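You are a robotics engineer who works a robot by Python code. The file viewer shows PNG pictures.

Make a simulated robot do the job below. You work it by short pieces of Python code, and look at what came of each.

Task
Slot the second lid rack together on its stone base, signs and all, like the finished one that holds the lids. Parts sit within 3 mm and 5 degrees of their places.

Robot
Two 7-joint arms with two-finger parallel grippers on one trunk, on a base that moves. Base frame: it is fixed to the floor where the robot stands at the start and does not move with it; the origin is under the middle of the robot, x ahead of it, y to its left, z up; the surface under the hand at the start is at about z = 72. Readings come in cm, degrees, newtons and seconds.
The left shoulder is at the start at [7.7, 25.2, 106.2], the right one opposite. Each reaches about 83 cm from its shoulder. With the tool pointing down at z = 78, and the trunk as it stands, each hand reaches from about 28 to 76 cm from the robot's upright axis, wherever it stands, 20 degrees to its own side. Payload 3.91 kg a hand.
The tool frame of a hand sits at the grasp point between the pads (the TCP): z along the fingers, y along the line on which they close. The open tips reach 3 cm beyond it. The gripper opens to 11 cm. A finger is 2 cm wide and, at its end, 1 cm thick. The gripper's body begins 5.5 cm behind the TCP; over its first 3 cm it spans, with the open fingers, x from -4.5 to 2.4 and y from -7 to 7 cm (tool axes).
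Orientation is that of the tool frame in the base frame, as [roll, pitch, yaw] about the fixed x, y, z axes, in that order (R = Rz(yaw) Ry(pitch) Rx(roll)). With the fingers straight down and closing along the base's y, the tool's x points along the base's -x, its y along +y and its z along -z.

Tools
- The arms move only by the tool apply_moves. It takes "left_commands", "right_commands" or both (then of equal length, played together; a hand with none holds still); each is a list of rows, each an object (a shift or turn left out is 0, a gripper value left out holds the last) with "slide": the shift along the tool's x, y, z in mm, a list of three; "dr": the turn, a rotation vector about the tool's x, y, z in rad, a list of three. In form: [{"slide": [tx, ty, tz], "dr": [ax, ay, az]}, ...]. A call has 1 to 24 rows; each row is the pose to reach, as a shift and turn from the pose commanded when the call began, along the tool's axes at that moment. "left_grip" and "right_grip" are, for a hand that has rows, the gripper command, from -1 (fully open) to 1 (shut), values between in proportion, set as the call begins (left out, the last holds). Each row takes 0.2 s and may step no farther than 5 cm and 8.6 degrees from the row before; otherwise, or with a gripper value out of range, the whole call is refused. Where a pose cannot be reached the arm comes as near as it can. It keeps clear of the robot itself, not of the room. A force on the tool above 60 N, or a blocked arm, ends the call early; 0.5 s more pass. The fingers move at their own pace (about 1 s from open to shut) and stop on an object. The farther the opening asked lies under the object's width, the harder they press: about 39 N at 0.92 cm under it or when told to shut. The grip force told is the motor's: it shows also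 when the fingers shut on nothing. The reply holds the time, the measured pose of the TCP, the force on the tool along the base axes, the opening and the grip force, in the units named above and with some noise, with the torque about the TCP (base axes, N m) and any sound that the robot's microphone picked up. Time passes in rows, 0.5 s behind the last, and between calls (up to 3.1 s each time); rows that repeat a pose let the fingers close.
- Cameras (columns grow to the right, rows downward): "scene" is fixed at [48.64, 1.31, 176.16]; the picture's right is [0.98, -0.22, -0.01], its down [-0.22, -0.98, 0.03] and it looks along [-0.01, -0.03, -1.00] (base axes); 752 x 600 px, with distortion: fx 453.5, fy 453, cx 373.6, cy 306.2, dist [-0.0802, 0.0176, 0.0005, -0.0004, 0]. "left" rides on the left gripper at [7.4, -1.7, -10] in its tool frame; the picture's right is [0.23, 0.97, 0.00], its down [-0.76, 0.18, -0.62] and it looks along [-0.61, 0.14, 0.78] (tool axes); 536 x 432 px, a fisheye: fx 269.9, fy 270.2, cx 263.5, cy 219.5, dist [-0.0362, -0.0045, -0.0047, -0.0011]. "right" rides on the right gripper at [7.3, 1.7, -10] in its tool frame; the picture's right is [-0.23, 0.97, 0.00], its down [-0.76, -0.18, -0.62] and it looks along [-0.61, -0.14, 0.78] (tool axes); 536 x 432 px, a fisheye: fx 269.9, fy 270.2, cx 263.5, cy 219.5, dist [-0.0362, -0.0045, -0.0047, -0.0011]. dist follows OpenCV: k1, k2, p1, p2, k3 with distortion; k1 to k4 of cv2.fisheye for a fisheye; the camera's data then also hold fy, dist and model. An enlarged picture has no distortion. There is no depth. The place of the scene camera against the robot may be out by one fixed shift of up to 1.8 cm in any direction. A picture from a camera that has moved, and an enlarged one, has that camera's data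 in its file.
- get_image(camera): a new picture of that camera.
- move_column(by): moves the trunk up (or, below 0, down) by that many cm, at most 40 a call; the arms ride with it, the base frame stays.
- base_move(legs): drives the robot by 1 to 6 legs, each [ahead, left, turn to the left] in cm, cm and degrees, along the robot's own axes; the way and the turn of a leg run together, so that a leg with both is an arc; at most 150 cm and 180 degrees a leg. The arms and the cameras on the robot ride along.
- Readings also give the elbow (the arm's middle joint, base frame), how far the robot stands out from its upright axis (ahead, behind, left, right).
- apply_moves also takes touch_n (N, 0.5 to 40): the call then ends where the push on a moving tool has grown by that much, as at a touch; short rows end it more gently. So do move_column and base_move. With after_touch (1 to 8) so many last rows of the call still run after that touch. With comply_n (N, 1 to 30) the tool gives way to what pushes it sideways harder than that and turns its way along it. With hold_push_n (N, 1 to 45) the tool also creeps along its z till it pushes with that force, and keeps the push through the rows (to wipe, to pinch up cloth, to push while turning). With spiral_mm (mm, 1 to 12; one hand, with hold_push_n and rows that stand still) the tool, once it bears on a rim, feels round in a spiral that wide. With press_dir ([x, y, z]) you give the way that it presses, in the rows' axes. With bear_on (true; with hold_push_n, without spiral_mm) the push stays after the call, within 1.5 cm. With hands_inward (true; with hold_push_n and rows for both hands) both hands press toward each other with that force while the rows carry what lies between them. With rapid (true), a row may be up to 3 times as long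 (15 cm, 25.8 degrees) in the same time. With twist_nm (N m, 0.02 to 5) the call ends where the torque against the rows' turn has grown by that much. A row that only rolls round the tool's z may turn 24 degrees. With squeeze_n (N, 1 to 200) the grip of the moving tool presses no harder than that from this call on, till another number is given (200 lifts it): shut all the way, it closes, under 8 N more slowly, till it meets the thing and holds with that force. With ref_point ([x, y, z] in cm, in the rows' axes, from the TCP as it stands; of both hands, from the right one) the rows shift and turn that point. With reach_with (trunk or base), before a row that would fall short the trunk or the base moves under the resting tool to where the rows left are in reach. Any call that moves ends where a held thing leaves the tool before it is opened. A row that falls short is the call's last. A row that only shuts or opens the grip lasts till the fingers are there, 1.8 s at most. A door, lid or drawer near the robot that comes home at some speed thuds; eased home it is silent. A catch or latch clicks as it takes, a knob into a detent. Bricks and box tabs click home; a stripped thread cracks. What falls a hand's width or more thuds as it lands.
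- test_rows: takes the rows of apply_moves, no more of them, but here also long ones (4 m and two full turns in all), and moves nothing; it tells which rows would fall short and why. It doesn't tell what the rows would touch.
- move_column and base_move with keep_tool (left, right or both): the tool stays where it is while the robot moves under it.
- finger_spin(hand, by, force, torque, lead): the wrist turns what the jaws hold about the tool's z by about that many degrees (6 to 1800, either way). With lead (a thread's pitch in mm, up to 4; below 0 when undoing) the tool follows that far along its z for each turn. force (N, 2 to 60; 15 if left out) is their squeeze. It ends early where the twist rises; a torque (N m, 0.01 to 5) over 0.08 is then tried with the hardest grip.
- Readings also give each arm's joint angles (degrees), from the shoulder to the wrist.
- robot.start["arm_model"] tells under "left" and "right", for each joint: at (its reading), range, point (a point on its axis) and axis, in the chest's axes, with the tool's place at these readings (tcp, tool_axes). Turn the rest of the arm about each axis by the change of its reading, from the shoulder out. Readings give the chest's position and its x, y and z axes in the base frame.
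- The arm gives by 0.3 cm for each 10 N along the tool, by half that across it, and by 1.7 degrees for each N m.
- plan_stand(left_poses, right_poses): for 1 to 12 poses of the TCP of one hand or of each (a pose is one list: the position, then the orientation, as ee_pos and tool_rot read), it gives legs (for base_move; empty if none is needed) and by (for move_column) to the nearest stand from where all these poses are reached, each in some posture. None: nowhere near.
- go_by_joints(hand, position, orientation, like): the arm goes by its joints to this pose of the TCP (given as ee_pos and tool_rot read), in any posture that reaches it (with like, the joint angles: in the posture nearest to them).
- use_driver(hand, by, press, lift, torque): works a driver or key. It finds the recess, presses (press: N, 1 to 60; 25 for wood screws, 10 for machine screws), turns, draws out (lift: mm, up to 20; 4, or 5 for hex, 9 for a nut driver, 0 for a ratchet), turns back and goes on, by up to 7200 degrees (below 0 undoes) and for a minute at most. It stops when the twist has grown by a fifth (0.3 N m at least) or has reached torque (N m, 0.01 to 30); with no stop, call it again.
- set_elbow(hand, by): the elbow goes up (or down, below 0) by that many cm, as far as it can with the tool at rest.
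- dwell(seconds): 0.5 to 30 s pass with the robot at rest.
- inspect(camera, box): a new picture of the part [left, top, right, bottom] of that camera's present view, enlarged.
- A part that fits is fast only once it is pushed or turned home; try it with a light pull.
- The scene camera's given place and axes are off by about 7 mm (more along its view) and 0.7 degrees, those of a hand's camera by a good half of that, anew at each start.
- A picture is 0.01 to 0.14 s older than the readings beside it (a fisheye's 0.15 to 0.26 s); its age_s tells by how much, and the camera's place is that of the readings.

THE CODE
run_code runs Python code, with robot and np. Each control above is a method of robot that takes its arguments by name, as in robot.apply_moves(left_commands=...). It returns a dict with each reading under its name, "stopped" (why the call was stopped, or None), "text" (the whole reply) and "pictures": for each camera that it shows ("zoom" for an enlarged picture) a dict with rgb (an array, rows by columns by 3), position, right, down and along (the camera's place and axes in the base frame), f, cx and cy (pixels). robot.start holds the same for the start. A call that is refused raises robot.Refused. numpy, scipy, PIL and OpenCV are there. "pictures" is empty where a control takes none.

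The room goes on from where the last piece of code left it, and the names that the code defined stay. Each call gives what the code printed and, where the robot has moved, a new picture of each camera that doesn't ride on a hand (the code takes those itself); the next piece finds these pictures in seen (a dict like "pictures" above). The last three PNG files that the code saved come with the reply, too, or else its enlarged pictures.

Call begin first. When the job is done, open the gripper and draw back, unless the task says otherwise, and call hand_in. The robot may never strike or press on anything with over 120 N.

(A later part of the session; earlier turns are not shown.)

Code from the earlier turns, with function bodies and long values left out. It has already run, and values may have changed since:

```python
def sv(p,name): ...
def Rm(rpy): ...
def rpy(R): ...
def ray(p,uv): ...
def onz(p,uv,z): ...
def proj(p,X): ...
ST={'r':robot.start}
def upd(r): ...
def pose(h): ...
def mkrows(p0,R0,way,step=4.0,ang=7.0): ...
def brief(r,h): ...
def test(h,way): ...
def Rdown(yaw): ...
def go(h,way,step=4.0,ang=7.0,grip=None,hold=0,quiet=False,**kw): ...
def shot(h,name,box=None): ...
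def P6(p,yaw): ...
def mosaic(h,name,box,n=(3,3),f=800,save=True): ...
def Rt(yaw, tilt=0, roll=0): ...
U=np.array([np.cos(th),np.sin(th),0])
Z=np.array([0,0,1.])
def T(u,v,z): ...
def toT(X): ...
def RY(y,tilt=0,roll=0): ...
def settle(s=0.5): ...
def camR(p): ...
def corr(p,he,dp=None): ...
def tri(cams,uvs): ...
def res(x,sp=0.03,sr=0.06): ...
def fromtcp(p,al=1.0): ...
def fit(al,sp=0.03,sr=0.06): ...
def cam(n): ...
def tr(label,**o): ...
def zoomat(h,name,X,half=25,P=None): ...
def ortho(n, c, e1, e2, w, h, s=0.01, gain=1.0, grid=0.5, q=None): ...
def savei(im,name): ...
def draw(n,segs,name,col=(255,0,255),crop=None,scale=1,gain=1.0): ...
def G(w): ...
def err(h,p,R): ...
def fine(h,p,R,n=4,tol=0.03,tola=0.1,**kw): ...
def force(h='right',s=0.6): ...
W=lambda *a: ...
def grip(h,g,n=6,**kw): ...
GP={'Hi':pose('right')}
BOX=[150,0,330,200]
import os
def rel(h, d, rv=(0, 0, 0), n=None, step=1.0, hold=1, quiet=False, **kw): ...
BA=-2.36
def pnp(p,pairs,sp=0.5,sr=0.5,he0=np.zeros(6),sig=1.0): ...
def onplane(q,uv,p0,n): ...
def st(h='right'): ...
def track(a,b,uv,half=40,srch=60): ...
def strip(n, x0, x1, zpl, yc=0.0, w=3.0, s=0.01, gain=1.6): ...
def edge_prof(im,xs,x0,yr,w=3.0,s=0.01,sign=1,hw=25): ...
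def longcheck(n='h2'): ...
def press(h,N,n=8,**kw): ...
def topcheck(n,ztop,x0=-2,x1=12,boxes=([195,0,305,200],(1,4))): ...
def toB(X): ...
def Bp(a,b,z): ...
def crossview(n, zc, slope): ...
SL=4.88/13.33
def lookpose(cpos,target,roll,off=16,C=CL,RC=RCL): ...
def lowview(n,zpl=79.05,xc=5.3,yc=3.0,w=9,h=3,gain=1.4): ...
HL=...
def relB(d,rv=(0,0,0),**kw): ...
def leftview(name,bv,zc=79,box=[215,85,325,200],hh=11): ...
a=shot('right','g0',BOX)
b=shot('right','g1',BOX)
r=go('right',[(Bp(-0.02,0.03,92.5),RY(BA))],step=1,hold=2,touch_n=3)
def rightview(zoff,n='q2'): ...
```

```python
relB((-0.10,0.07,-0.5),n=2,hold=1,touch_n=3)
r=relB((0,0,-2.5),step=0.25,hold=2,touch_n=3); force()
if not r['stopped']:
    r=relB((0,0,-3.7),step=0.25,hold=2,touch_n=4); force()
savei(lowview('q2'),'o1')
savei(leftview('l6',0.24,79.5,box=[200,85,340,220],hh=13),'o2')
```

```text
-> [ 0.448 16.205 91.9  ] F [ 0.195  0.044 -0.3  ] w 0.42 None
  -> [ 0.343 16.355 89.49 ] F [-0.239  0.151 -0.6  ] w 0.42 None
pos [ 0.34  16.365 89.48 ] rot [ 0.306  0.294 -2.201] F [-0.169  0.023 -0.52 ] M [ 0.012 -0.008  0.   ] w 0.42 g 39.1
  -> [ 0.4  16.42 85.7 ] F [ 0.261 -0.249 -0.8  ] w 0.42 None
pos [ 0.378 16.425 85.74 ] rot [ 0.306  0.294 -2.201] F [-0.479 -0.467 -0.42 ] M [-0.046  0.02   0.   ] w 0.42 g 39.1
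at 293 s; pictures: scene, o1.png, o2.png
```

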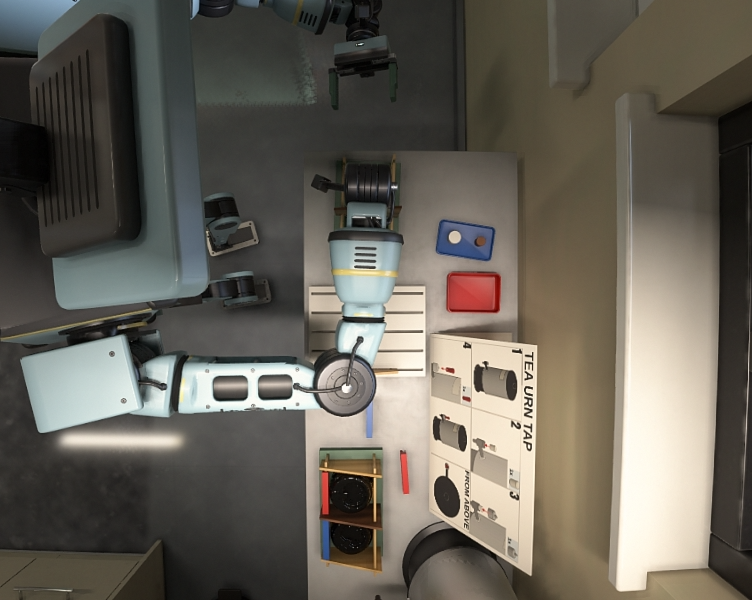

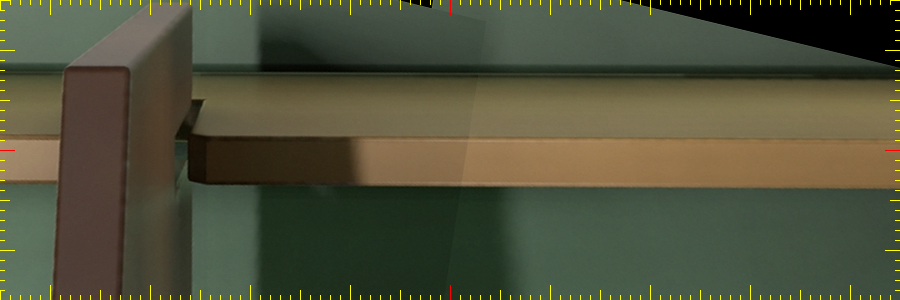

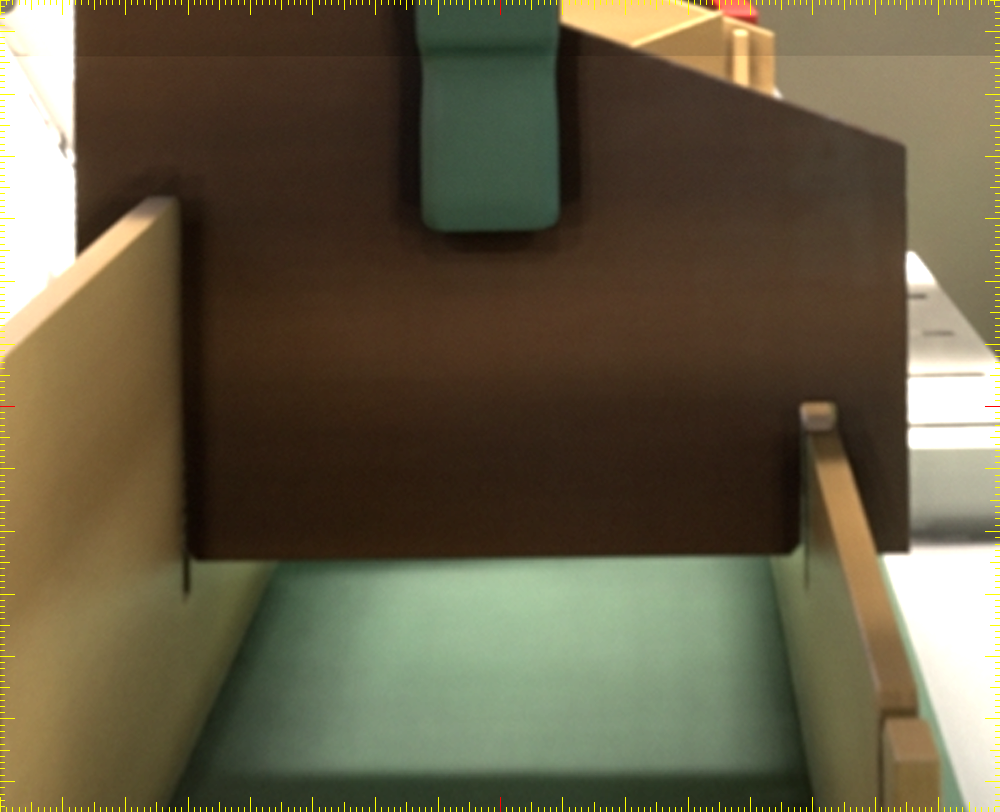

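```python
relB((-0.03,0.06,-0.1),n=1,hold=1,touch_n=4)
r=relB((0,0,-3.4),step=0.15,hold=1,touch_n=6); force()
r=press('right',10,n=6)
savei(leftview('l6',0.24,79.5,box=[200,85,340,220],hh=13),'o2')
```

```text
-> [ 0.313 16.441 85.7  ] F [-0.12   0.076 -0.5  ] w 0.42 None
  -> [ 0.186 16.505 82.75 ] F [0.724 0.881 0.8  ] w 0.42 stopped in row 24 (right hand): the force on the tool changed by as much as was asked; the commanded pose now lies on the row's line, as far along as the tool got
pos [ 0.198 16.497 82.76 ] rot [ 0.304  0.194 -2.201] F [-0.005  0.112  0.64 ] M [ 0.019 -0.037  0.01 ] w 0.42 g 38.6
  -> [ 0.184 16.514 82.74 ] F [-0.639 -0.349  8.   ] w 0.42 None
at 301 s; pictures: scene, o2.png
```

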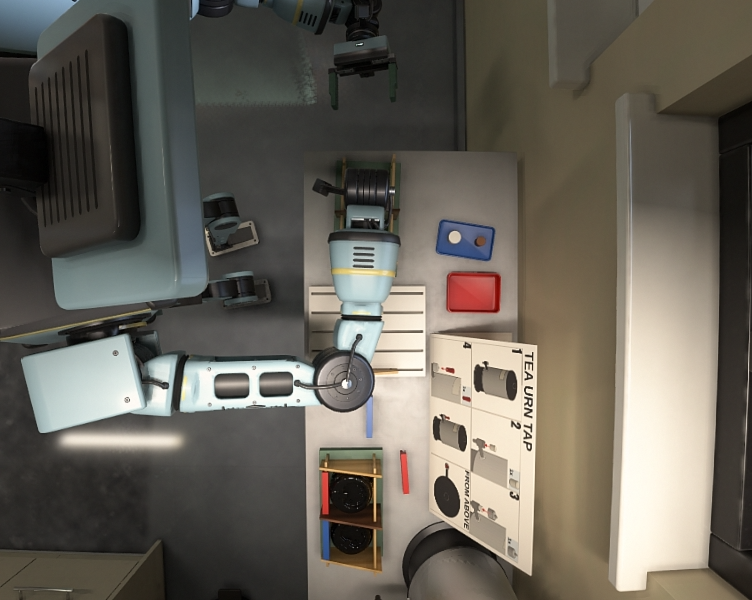

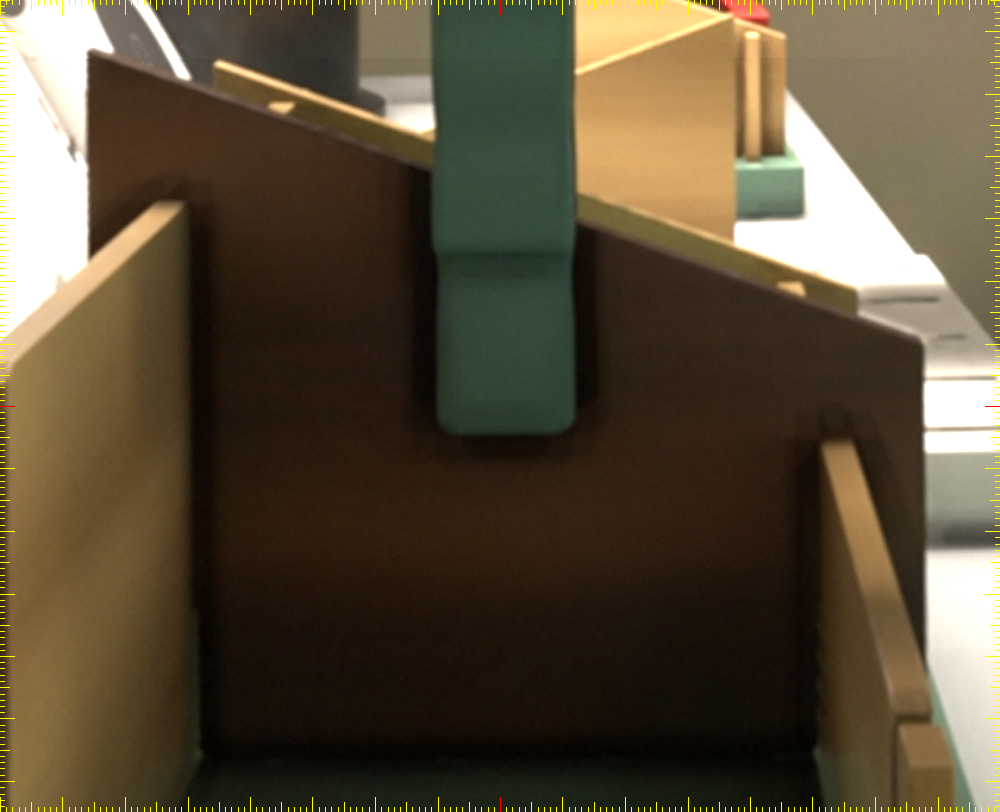

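```python
rel('right',(0,0,0.4),n=2,hold=1)
r=grip('right',G(2.2),5); force()
rel('right',(0,0,8),step=1.0,hold=1,touch_n=5)
r=go('right',[(T(0,14,95),RY(0)),(T(0,-2,95),RY(90))])
r=go('right',[(T(0.45,-17.56,92),RY(180))],hold=1)
r=go('right',(T(0.45,-17.56,84.5),RY(180)),step=1.5,hold=2,touch_n=4); force(); print(r['right_joint angles'])
savei(crossview('j1',79.74,SL),'o1')
```

```text
-> [ 0.194 16.517 82.75 ] F [ 0.205  0.456 -0.4  ] w 0.42 None
right t 303.3 pos [52.47, 17.37, 82.72] rot [179.8, -0.2, 165.1] F [0.5, -0.5, 0.2] M [-0.02, -0.03, 0.02] w 2.2 g 0.1 stop: None
pos [ 0.206 16.509 82.71 ] rot [ 0.204  0.196 -2.2  ] F [ 0.128  0.07  -0.01 ] M [0.   0.   0.03] w 2.2 g 0.0
  -> [ 0.427 16.436 90.73 ] F [ 0.063  0.629 -0.5  ] w 2.2 None
right t 311.1 pos [48.06, -0.72, 94.9] rot [-179.7, 0.2, -102.6] F [-0.4, 0.2, 0.1] M [-0.02, -0.02, 0.0] w 2.2 g 0.0 stop: None
right t 314.0 pos [45.12, -15.84, 91.94] rot [-180.0, 0.2, -12.9] F [0.0, -0.7, 0.2] M [-0.02, -0.01, 0.0] w 2.2 g 0.1 stop: None
right t 317.6 pos [45.17, -15.85, 84.65] rot [180.0, 0.4, -12.7] F [0.3, 0.2, 0.5] M [0.0, 0.0, 0.02] w 2.2 g 0.2 stop: None
pos [  0.399 -17.511  84.67 ] rot [  -0.628    0.    -179.999] F [-0.178  0.38  -0.05 ] M [-0.012  0.008 -0.02 ] w 2.2 g 0.0
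[99.9, 75.4, -78.6, 118.6, 82.0, -85.6, -124.4]
at 318 s; pictures: scene, o1.png
```

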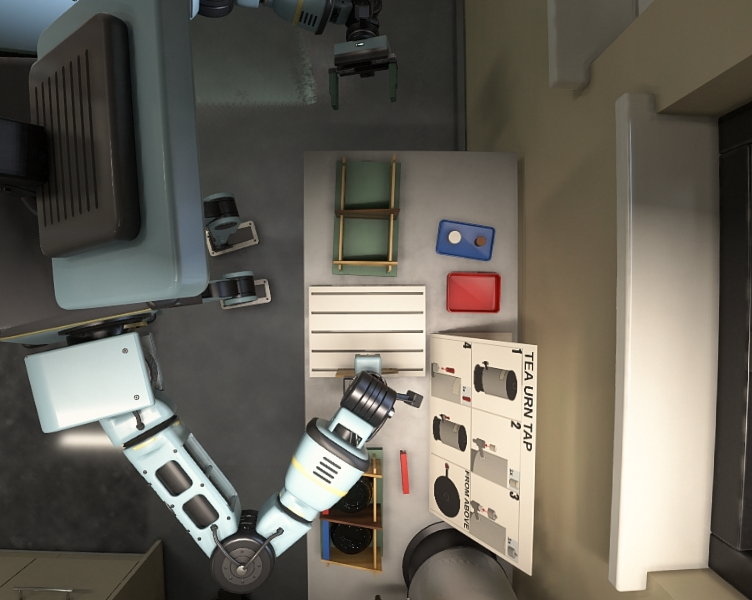

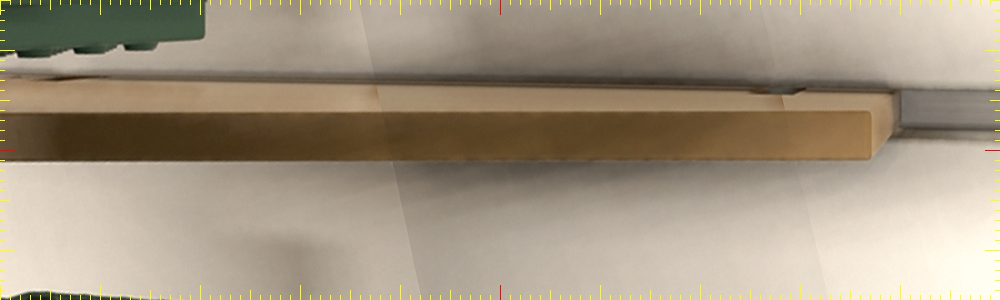

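```python
rel('right',(0,-0.15,-5.3),step=0.7,hold=2,touch_n=4); force()
savei(crossview('j2',79.74,SL),'o1')
r=grip('right',G(1.0),3); r=grip('right',1); force(); GP['A']=pose('right')
a=shot('right','g0',BOX)
rel('right',(0,0,0.7),step=0.2,hold=1,touch_n=8); force(s=2)
b=shot('right','g1',BOX)
savei(np.hstack([a['rgb'],b['rgb']]),'o2'); os.remove('g0.png'); os.remove('g1.png')
```

```text
-> [  0.342 -17.575  79.2  ] F [-0.532  0.085  0.1  ] w 2.2 None
pos [  0.34  -17.565  79.23 ] rot [  -0.628    0.    -179.999] F [-0.005 -0.298  0.2  ] M [-0.02  -0.004 -0.02 ] w 2.2 g 0.1
right t 322.4 pos [45.11, -15.9, 79.24] rot [179.9, 0.0, -12.6] F [0.4, -0.3, -0.2] M [0.01, 0.01, -0.01] w 0.99 g 0.1 stop: None
right t 324.1 pos [45.11, -15.9, 79.24] rot [179.9, 0.0, -12.6] F [0.9, -0.5, 0.6] M [0.0, 0.03, 0.01] w 0.42 g 39.5 stop: None
pos [  0.34  -17.565  79.24 ] rot [   0.      -0.157 -179.9  ] F [-0.032  0.095  0.13 ] M [0.005 0.022 0.01 ] w 0.42 g 39.4
  -> [  0.464 -17.66   79.93 ] F [-0.044  0.195 -0.1  ] w 0.42 None
pos [  0.464 -17.66   79.9  ] rot [   0.      -0.157 -179.9  ] F [ 0.043  0.174 -0.38 ] M [-0.013 -0.034 -0.02 ] w 0.42 g 39.0
at 328 s; pictures: scene, o1.png, o2.png
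```

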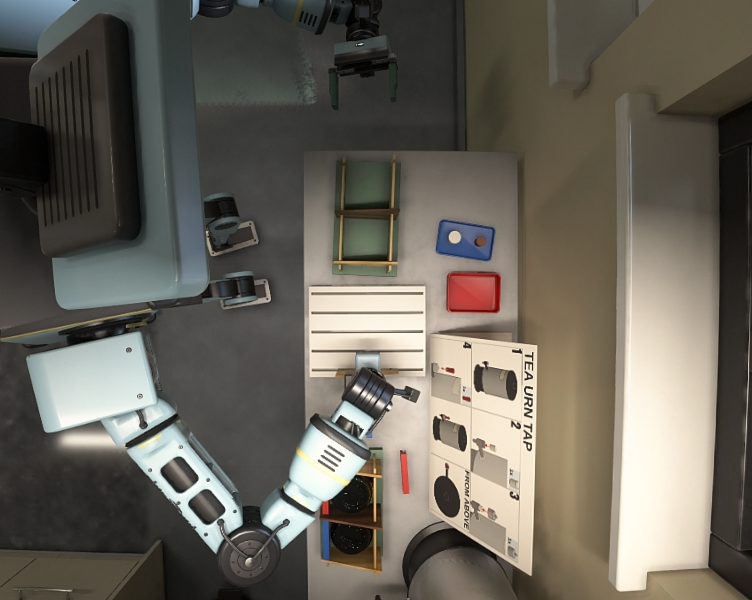

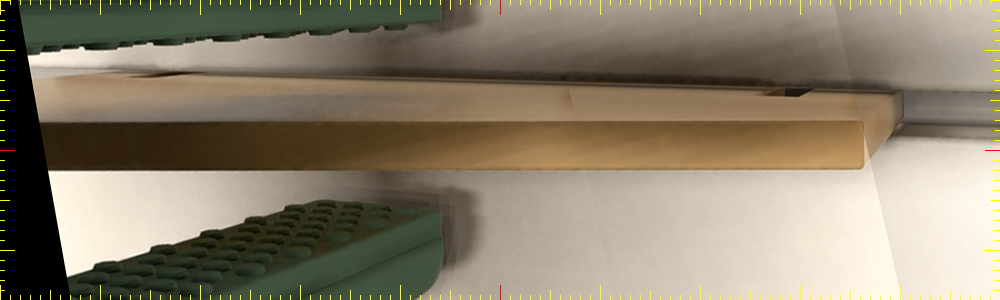

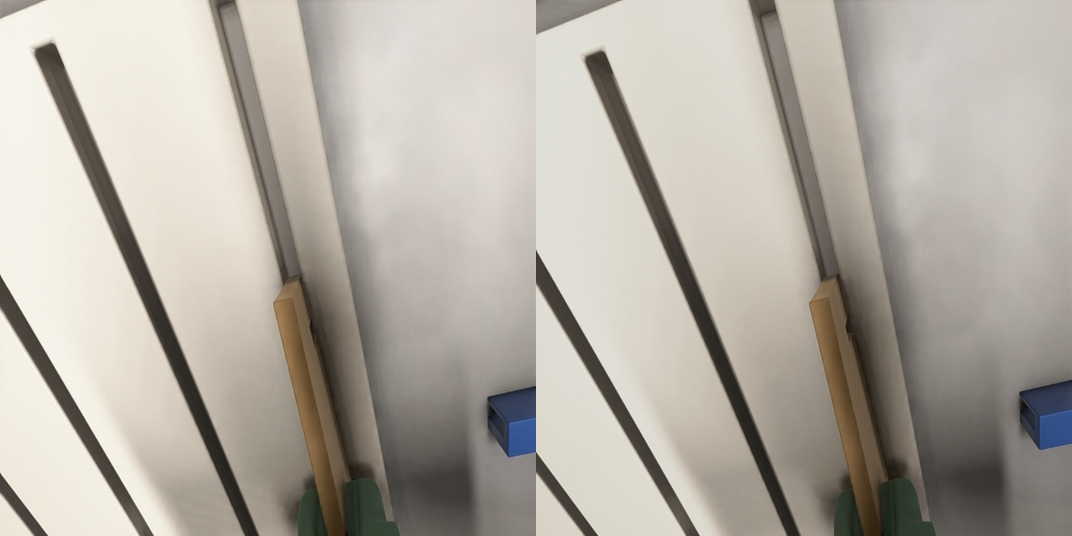

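```python
rel('right',(0,0,2),step=0.4)
rel('right',(0,0,13.2),step=1.2); force()
assert ST['r']['right_gripper_width']>0.3
r=go('right',[(T(0.4,-2,95),RY(90))],step=2.5,ang=6)
r=go('right',[(T(0.4,14,95),RY(10)),(Bp(-0.03,10.5,95),RY(BA))],step=2.5,ang=6,hold=1)
r=go('right',[(Bp(-0.03,10.5,90.8),RY(BA))],step=1,hold=2,touch_n=3); force()
rightview(79.24-79.74)
savei(leftview('l6',10.7,80.5,box=[175,85,360,250],hh=14),'o2')
```

```text
-> [  0.298 -17.79   81.95 ] F [-0.327  0.541  0.8  ] w 0.42 None
  -> [  0.536 -17.705  95.07 ] F [-0.337  0.129 -0.1  ] w 0.42 None
pos [  0.548 -17.713  95.02 ] rot [   0.      -0.157 -179.9  ] F [-0.329 -0.269 -0.49 ] M [0.01  0.002 0.01 ] w 0.42 g 39.3
right t 336.1 pos [48.47, -0.56, 95.08] rot [179.9, -0.2, -102.7] F [-0.5, -0.4, 0.1] M [-0.01, 0.0, -0.02] w 0.42 g 39.0 stop: None
right t 340.6 pos [55.35, 27.29, 95.08] rot [179.9, 0.2, 165.1] F [0.8, -0.6, 0.0] M [0.0, -0.02, -0.02] w 0.42 g 39.0 stop: None
right t 342.9 pos [55.36, 27.32, 90.76] rot [-180.0, -0.2, 164.7] F [-0.3, 0.1, 0.1] M [-0.01, -0.02, -0.01] w 0.42 g 38.7 stop: None
pos [ 0.828 26.849 90.78 ] rot [ 0.005  0.2   -2.6  ] F [-0.022  0.19  -0.4  ] M [-0.002  0.01   0.01 ] w 0.42 g 38.9
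at 344 s; pictures: scene, o1.png, o2.png
```

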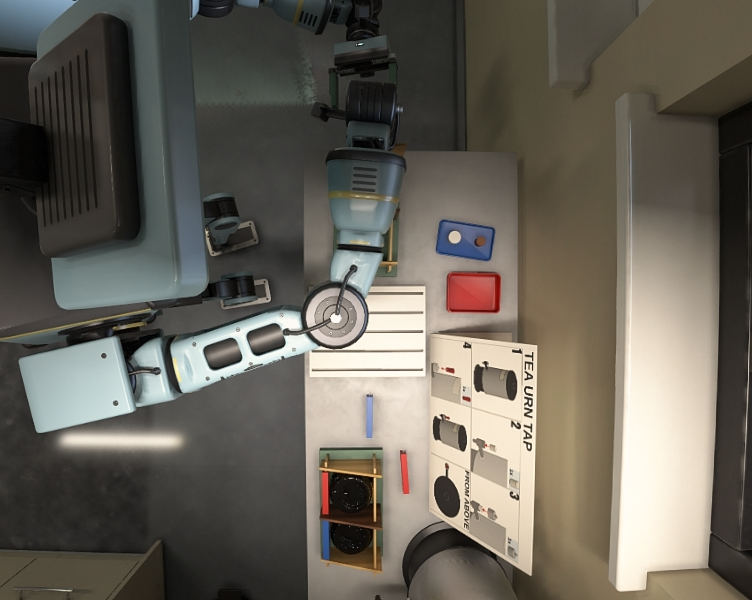

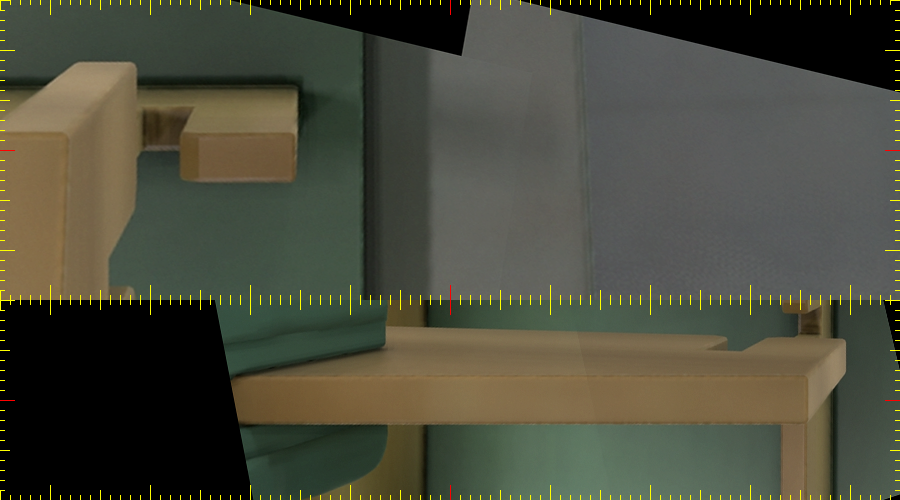

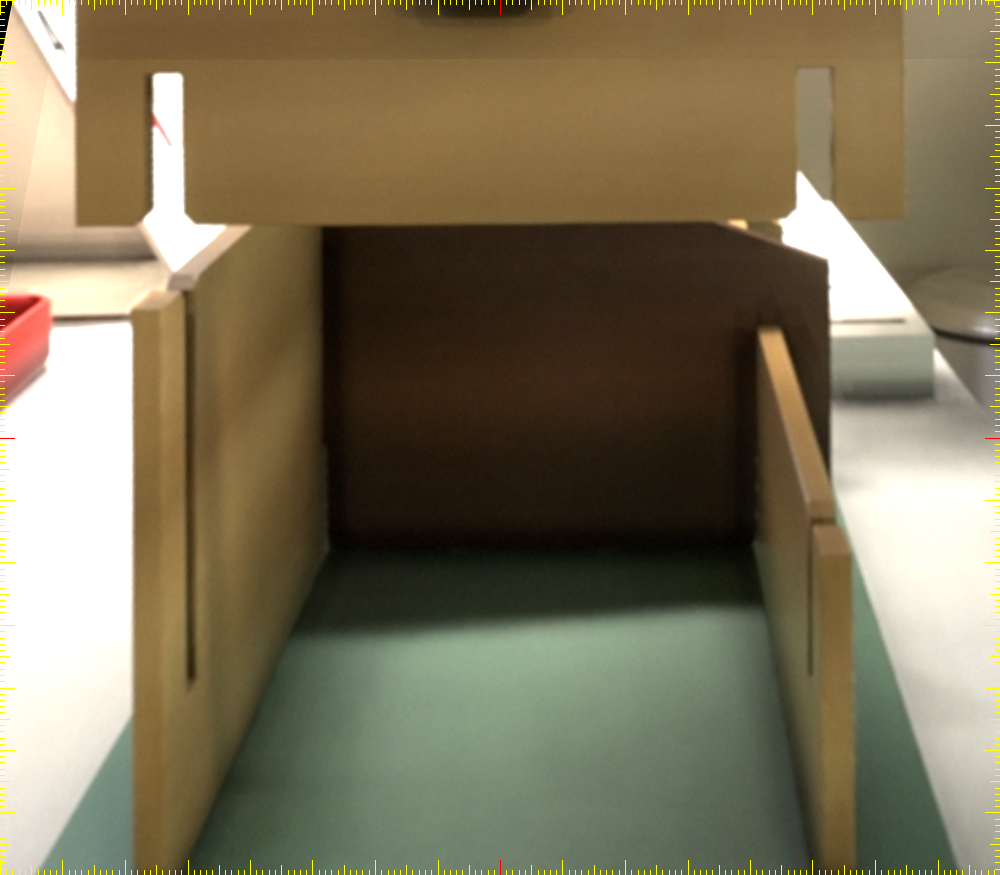

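```python
relB((-0.10,0.05,-0.5),(0,0,0.2),n=2,hold=1,touch_n=3)
r=relB((0,0,-2.7),step=0.25,hold=2,touch_n=3); force()
if not r['stopped']:
    r=relB((0,0,-3.7),step=0.25,hold=2,touch_n=4); force()
savei(lowview('q2'),'o1')
savei(leftview('l6',10.7,79.5,box=[175,85,360,250],hh=13),'o2')
```

```text
-> [ 0.612 26.944 90.36 ] F [ 0.453  0.717 -0.3  ] w 0.42 None
  -> [ 0.617 26.873 87.76 ] F [ 1.041 -0.073 -0.5  ] w 0.42 None
pos [ 0.617 26.873 87.74 ] rot [ 0.007  0.3   -2.6  ] F [-0.319 -0.174 -0.27 ] M [-0.015 -0.024 -0.02 ] w 0.42 g 38.6
  -> [ 0.722 26.999 83.83 ] F [-0.29  -0.988  0.   ] w 0.42 None
pos [ 0.722 26.999 83.85 ] rot [ 0.007  0.3   -2.6  ] F [-0.077 -0.202 -0.36 ] M [-0.022  0.005  0.02 ] w 0.42 g 39.0
at 352 s; pictures: scene, o1.png, o2.png
```

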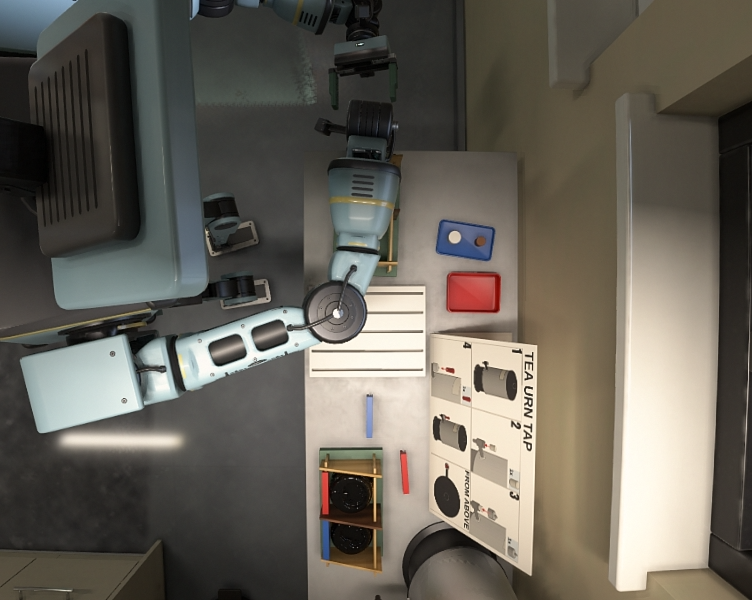

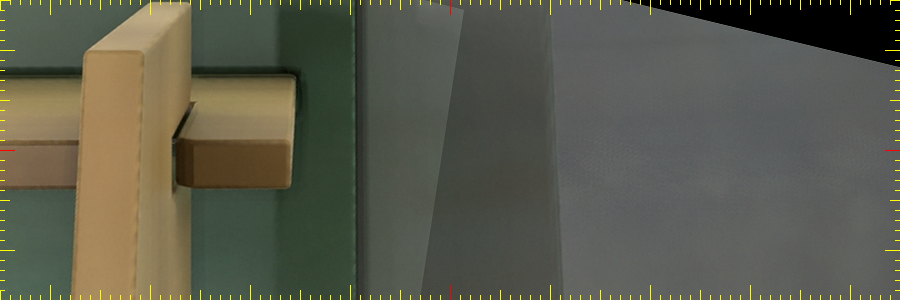

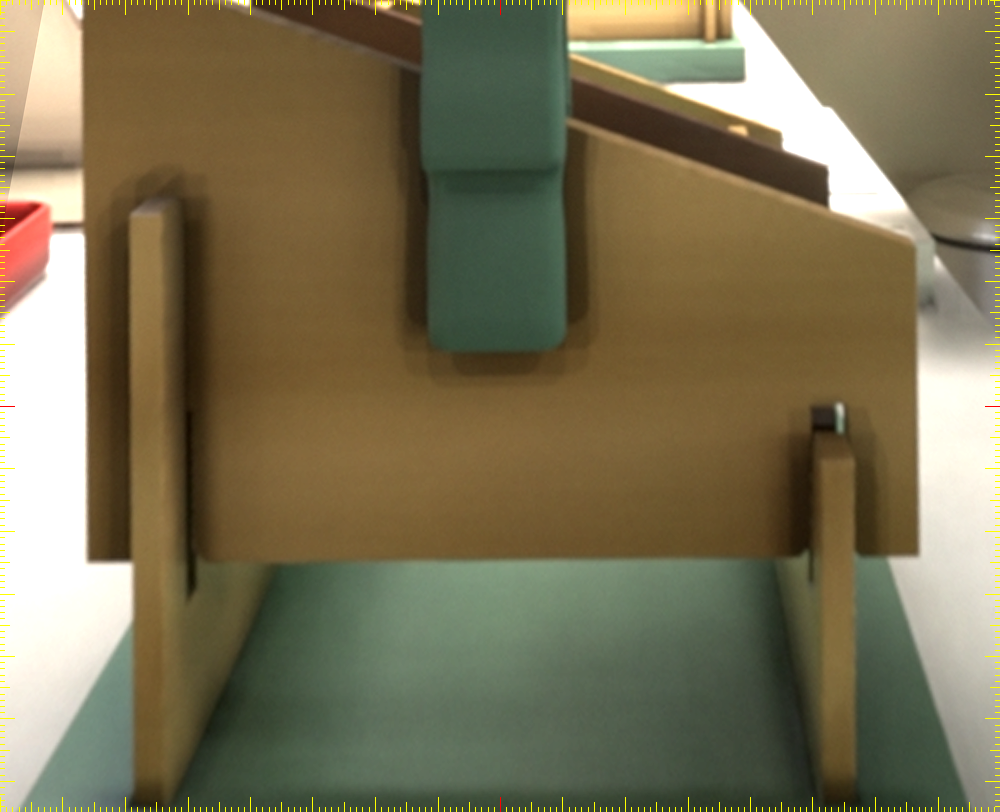

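```python
r=relB((0,0,-3.5),step=0.16,hold=1,touch_n=6); force()
r=press('right',10,n=6)
savei(leftview('l6',10.7,79,box=[175,85,360,250],hh=13),'o2')
```

```text
-> [ 0.804 26.997 80.86 ] F [-0.39  -0.088  0.7  ] w 0.42 stopped in row 23 (right hand): the force on the tool changed by as much as was asked; the commanded pose now lies on the row's line, as far along as the tool got
pos [ 0.804 26.997 80.86 ] rot [ 0.002  0.1   -2.5  ] F [-0.395 -0.068  0.3  ] M [0.017 0.014 0.02 ] w 0.42 g 38.8
  -> [ 0.802 27.007 80.86 ] F [-0.343 -1.205  8.   ] w 0.42 None
at 359 s; pictures: scene, o2.png
```

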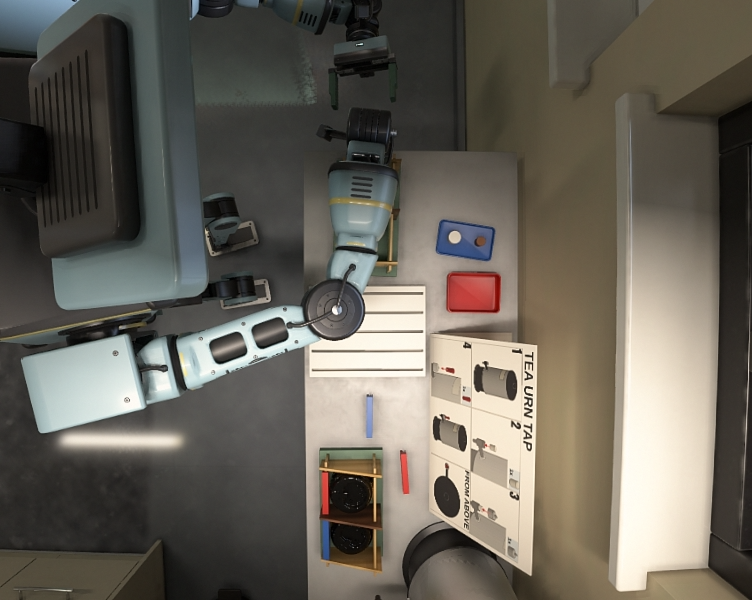

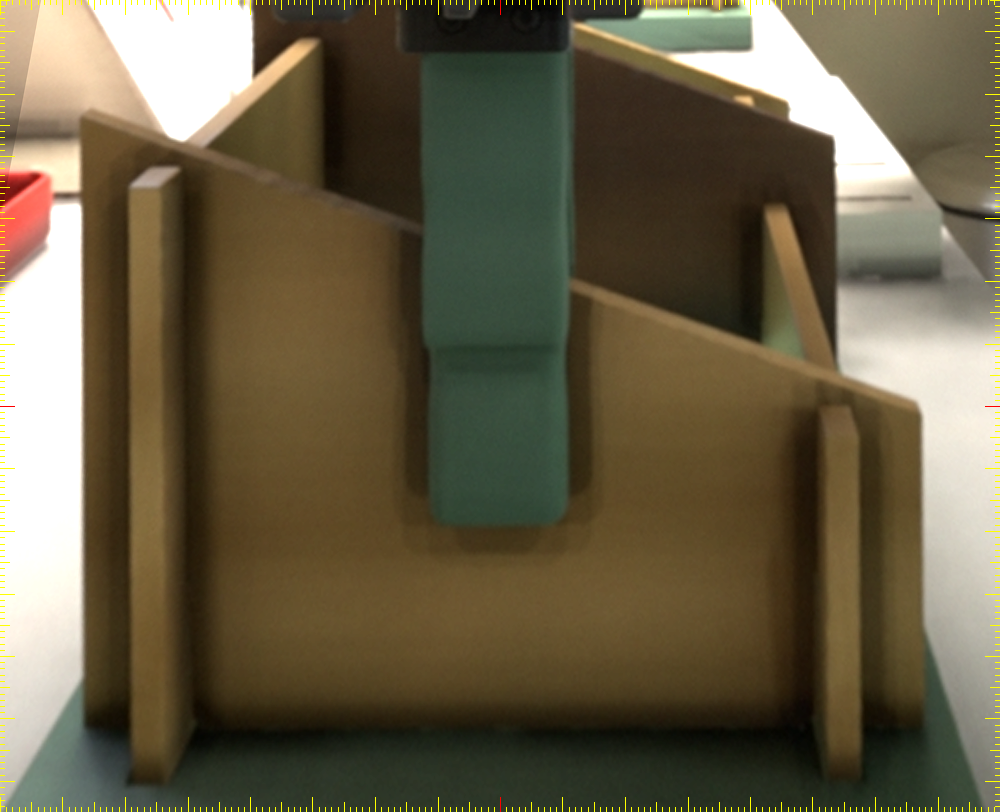

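```python
rel('right',(0,0,0.4),n=2,hold=1)
r=grip('right',G(2.2),5); force()
rel('right',(0,0,9),step=1.0,hold=1,touch_n=5)
r=go('right',[(T(0,24,95),RY(0)),(T(0,-5,95),RY(60))])
test('right',[(T(1,-28,94),RY(90)),(T(1,-28,76),RY(90)),(T(1,-28,94),RY(90)),(T(9,-40,94),RY(90)),(T(9,-41,75),RY(90))])
r=go('right',[(T(2,-22,93),RY(90))],hold=2,grip=G(6)); settle()
p=mosaic('right','s1',[130,0,400,230],n=(3,3))
```

```text
-> [ 0.802 27.007 80.86 ] F [0.758 0.273 2.5  ] w 0.42 None
right t 361.2 pos [55.2, 27.49, 80.78] rot [-180.0, -0.1, 164.8] F [-0.7, 0.1, -0.5] M [-0.02, 0.03, 0.01] w 2.21 g 0.1 stop: None
pos [ 0.644 26.982 80.78 ] rot [ 0.002  0.1   -2.5  ] F [0.316 0.01  0.24 ] M [0.001 0.041 0.   ] w 2.21 g 0.1
  -> [ 0.769 26.928 89.79 ] F [-0.844 -0.805  0.7  ] w 2.21 None
right t 368.5 pos [47.38, -3.53, 94.91] rot [179.9, 0.2, -132.6] F [0.3, -0.2, -1.2] M [0.01, 0.01, 0.01] w 2.21 g 0.1 stop: None
every row is in reach
right t 370.0 pos [45.7, -20.42, 93.23] rot [179.9, -0.4, -103.0] F [0.7, -0.7, -0.3] M [-0.04, -0.02, 0.0] w 6.02 g 0.1 stop: None
at 370 s; pictures: scene, s1.png
```

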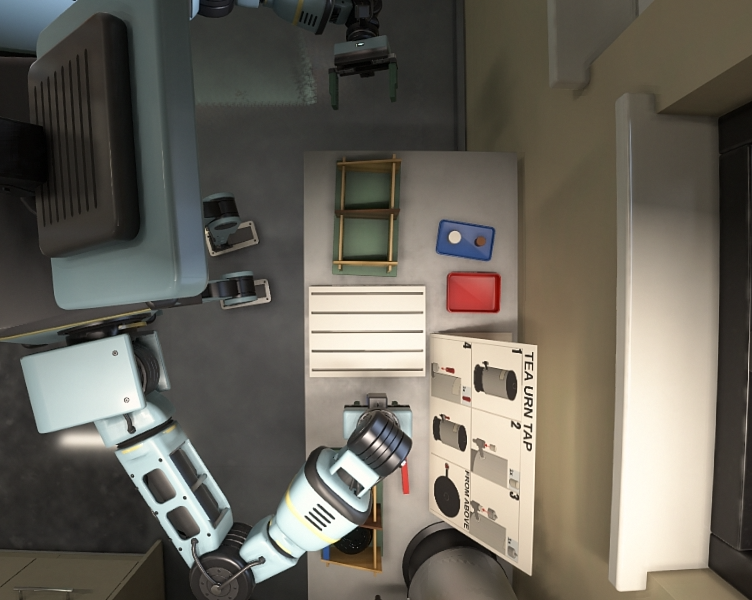

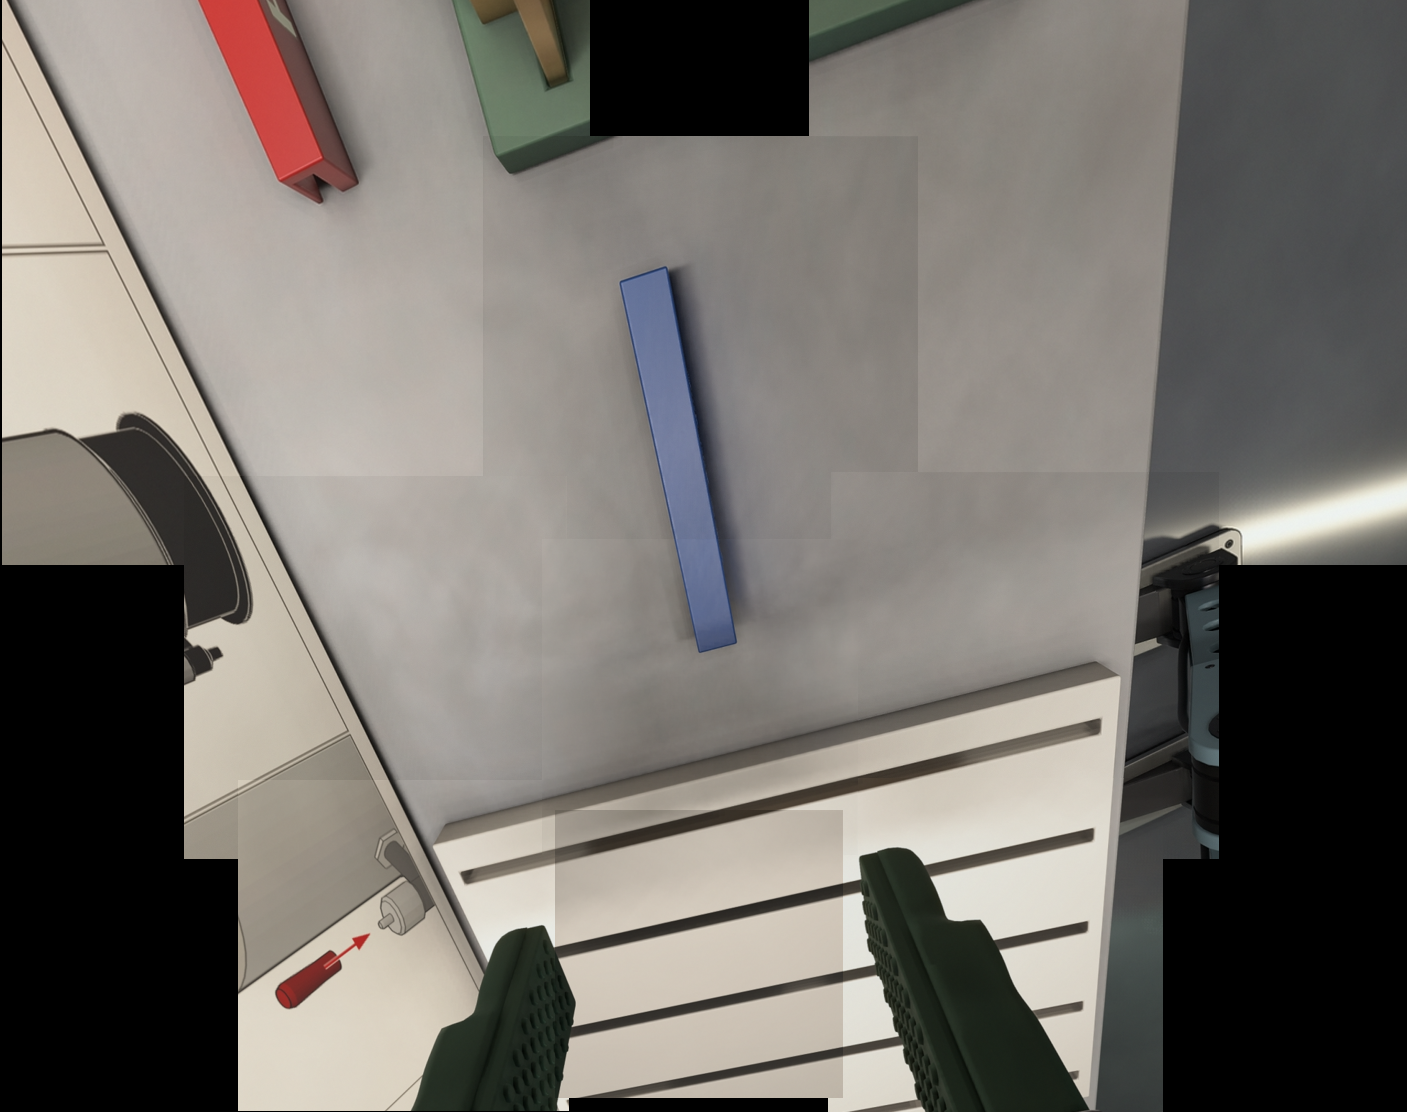

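```python
bl=[tr('blue fr',s1=(620,282),m2=(717,368),c1=(205,754)),tr('blue nr',s1=(666,267),m2=(683,371),c1=(192,733)),tr('blue fl',s1=(699,652),m2=(736,24),c1=(367,716)),tr('blue nl',s1=(736,643),c1=(360,698))]
tr('red fl',s1=(279,180),m2=(910,459)); tr('red nl',s1=(323,156),m2=(877,461)); tr('red nl bot',s1=(358,183),m2=(858,443))
print('red nr',toT(onz(cam('m2'),(857,665),74.2)))
tr('model base fl',s1=(497,153),m2=(771,446))
print('poster foot',toT(onz(cam('s1'),[(30,70),(250,510),(430,870)],72)))
r=go('right',[(T(0,-10,86),RY(90))],hold=2,grip=G(3.0)); settle()
p=mosaic('left','l7',[225,5,305,125],n=(1,2),f=1500,save=False); t,R=pose('right')
i1=ortho(None,t+7*Z,-U,Z,20,24,0.03,1.7,q=corr(p,HL))
r=go('right',[(T(0,-10,86),RY(0))],hold=2); settle()
p=mosaic('left','l8',[235,5,325,125],n=(1,2),f=1500,save=False); t,R=pose('right')
i2=ortho(None,t+7*Z,-U,Z,24,24,0.03,1.7,q=corr(p,HL))
savei(np.hstack([i1,i2]),'o1')
```

```text
blue fr [  1.376 -32.965  74.611] [4.5 2.8 0.2]
blue nr [  0.132 -32.963  74.591] [4.9 3.4 0.4]
blue fl [  1.441 -23.696  74.632] [4.4 4.4 1.2]
blue nl [  0.307 -23.567  74.767] [1.4 1. ]
red fl [  9.101 -36.773  74.652] [3.6 2.1]
red nl [  7.998 -36.984  74.093] [1.5 0.9]
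red nl bot [  7.763 -36.763  72.329] [3.5 2.1]
red nr [[  8.67  -46.451  74.2  ]]
model base fl [  3.625 -35.902  74.643] [4.4 2.3]
poster foot [[ 15.107 -40.645  72.   ]
 [ 15.053 -30.845  72.   ]
 [ 14.978 -17.42   72.   ]]
right t 371.8 pos [46.44, -8.62, 86.03] rot [-179.8, 0.1, -102.8] F [-0.1, -0.2, 0.3] M [0.01, 0.02, 0.01] w 3.0 g 0.0 stop: None
right t 375.4 pos [46.45, -8.41, 85.89] rot [-179.9, 0.0, 167.5] F [-0.5, -0.5, -0.7] M [0.01, 0.0, 0.02] w 3.0 g 0.0 stop: None
at 376 s; pictures: scene, o1.png
```

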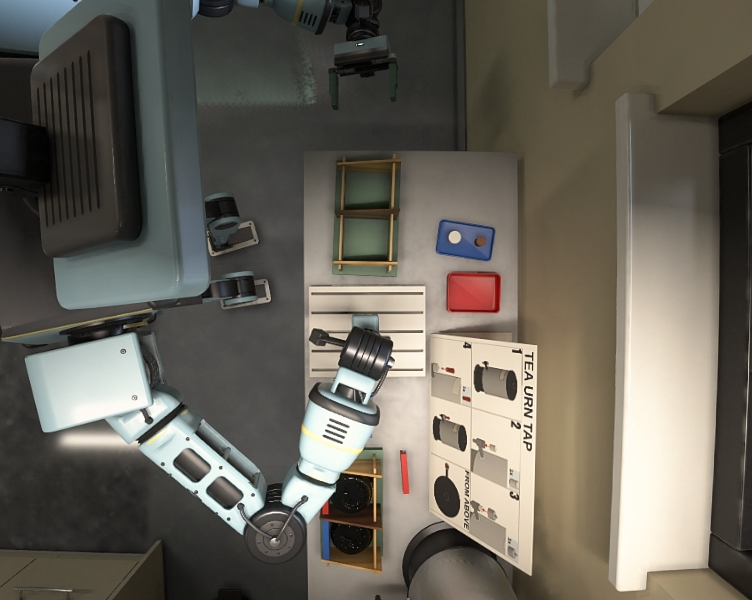

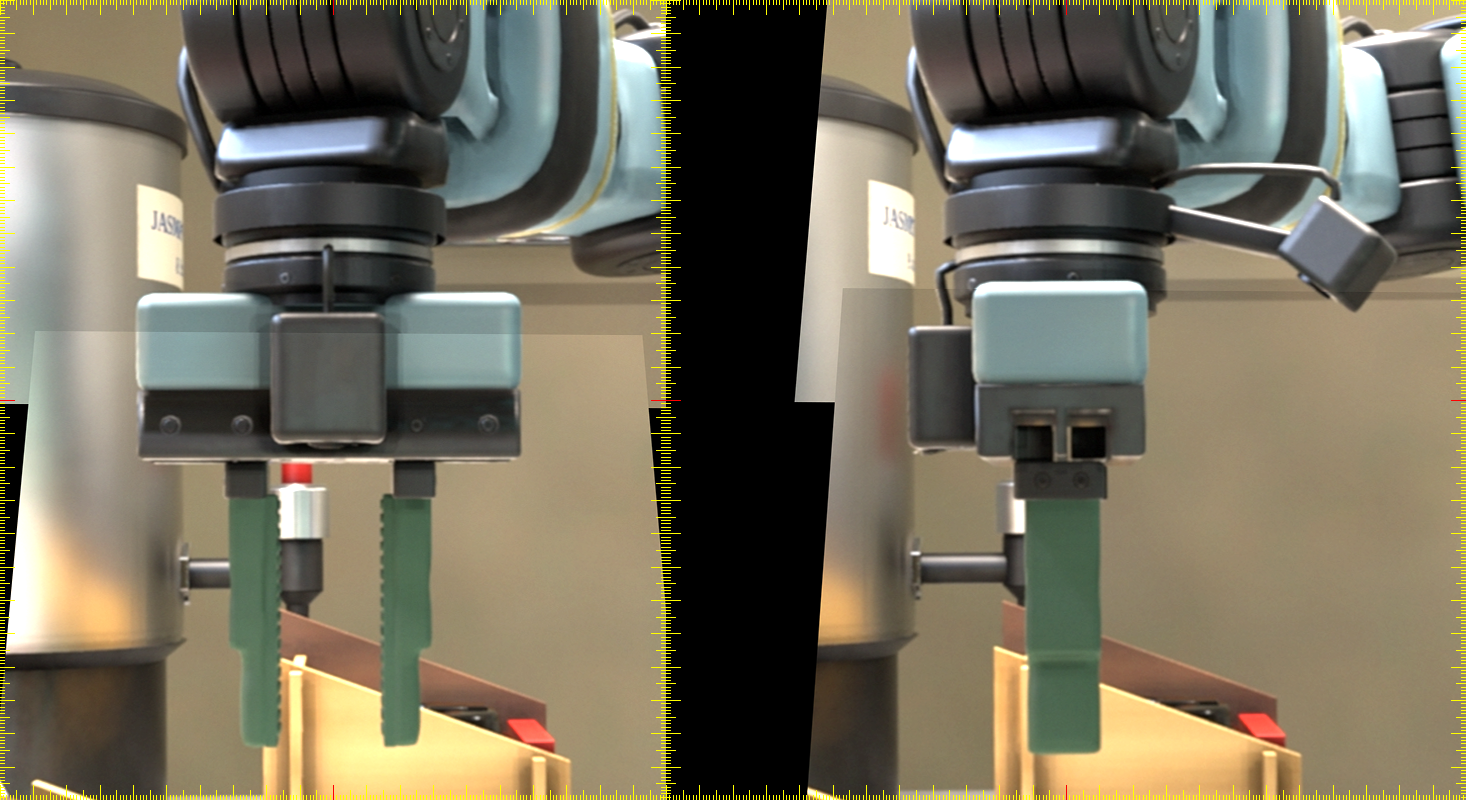

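```python
r=go('right',[(T(0.8,-16,90),RY(50)),(T(0.8,-28.3,88),RY(89.3))],step=2.5,ang=6,hold=1)
r=go('right',[(T(0.8,-28.3,81),RY(89.3))],step=1,hold=2,touch_n=3); force(); print(r['right_elbow'],r['right_joint angles'])
def signview(n,zt):
    mosaic('right',n,[190,50,330,230],n=(1,2),f=1300,save=False)
    return strip(n,-6,6,zt,w=4,gain=1.2)
savei(signview('j1',74.4),'o1')
p=shot('right','l2')
```

```text
right t 379.5 pos [43.25, -26.58, 87.89] rot [-180.0, 0.2, -103.3] F [-0.2, -0.2, 0.3] M [-0.01, -0.03, -0.01] w 3.0 g 0.0 stop: None
right t 382.8 pos [43.15, -26.41, 81.12] rot [180.0, 0.3, -103.6] F [-0.4, 0.4, -0.3] M [0.01, 0.01, -0.02] w 3.0 g 0.0 stop: None
pos [  0.734 -28.229  81.14 ] rot [ 0.233 -0.237 89.1  ] F [ 0.034 -0.013  0.17 ] M [-0.002  0.01   0.   ] w 3.0 g 0.0
[14.94, -35.96, 108.18] [91.8, 86.4, -77.9, 110.2, 82.9, -75.6, -52.0]
at 383 s; pictures: scene, o1.png, l2.png
```

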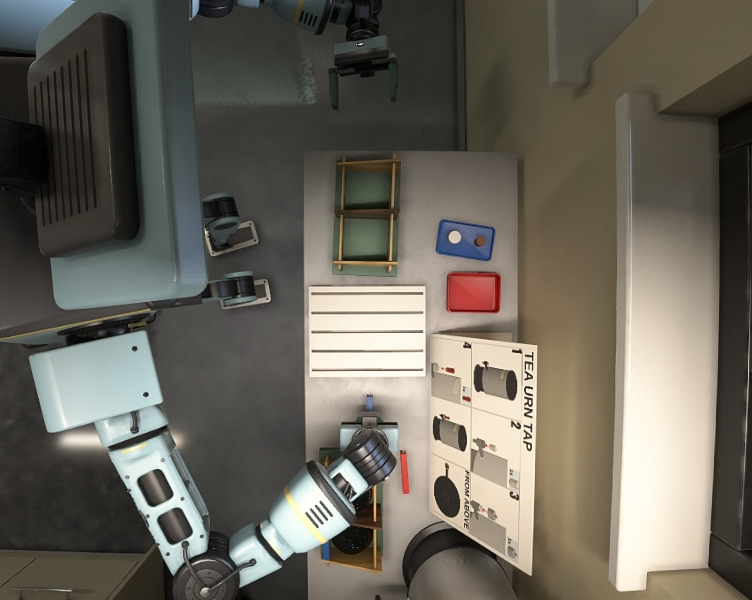

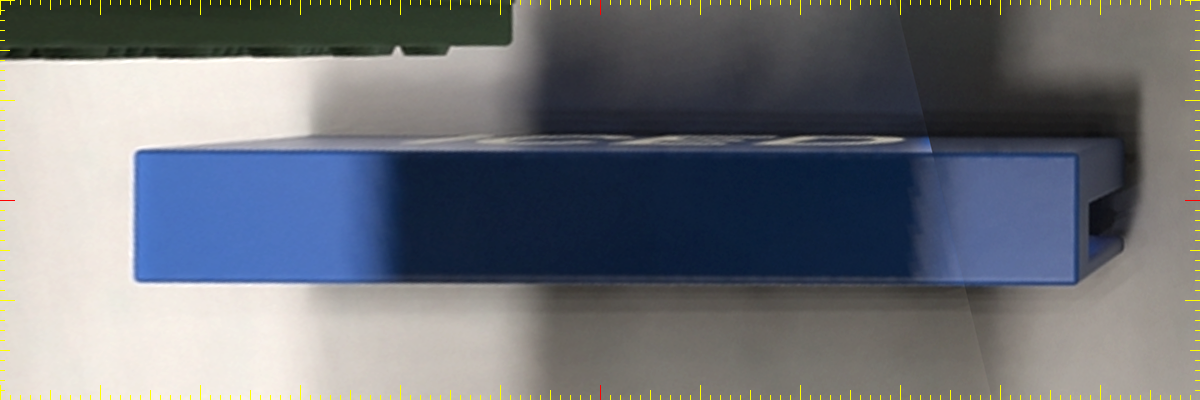

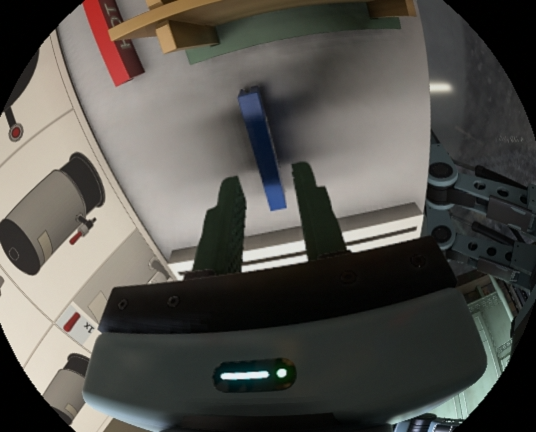

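```python
r=rel('right',(0.16,-0.12,-3.0),(-0.1,0.1,0.2),step=0.5,hold=1,touch_n=3)
if not r['stopped']: r=rel('right',(0,0,-2.65),step=0.3,hold=2,touch_n=3)
force()
savei(signview('j2',74.55),'o1')
p=shot('right','l2')
```

```text
-> [  0.883 -28.298  78.02 ] F [-0.032 -0.315  0.   ] w 3.0 None
  -> [  0.795 -28.41   75.38 ] F [-0.066  0.293  0.2  ] w 3.0 None
pos [  0.805 -28.408  75.39 ] rot [-0.233  0.393 89.299] F [ 0.546 -0.01   0.1  ] M [-0.025 -0.026  0.01 ] w 3.0 g 0.0
at 388 s; pictures: scene, o1.png, l2.png
```

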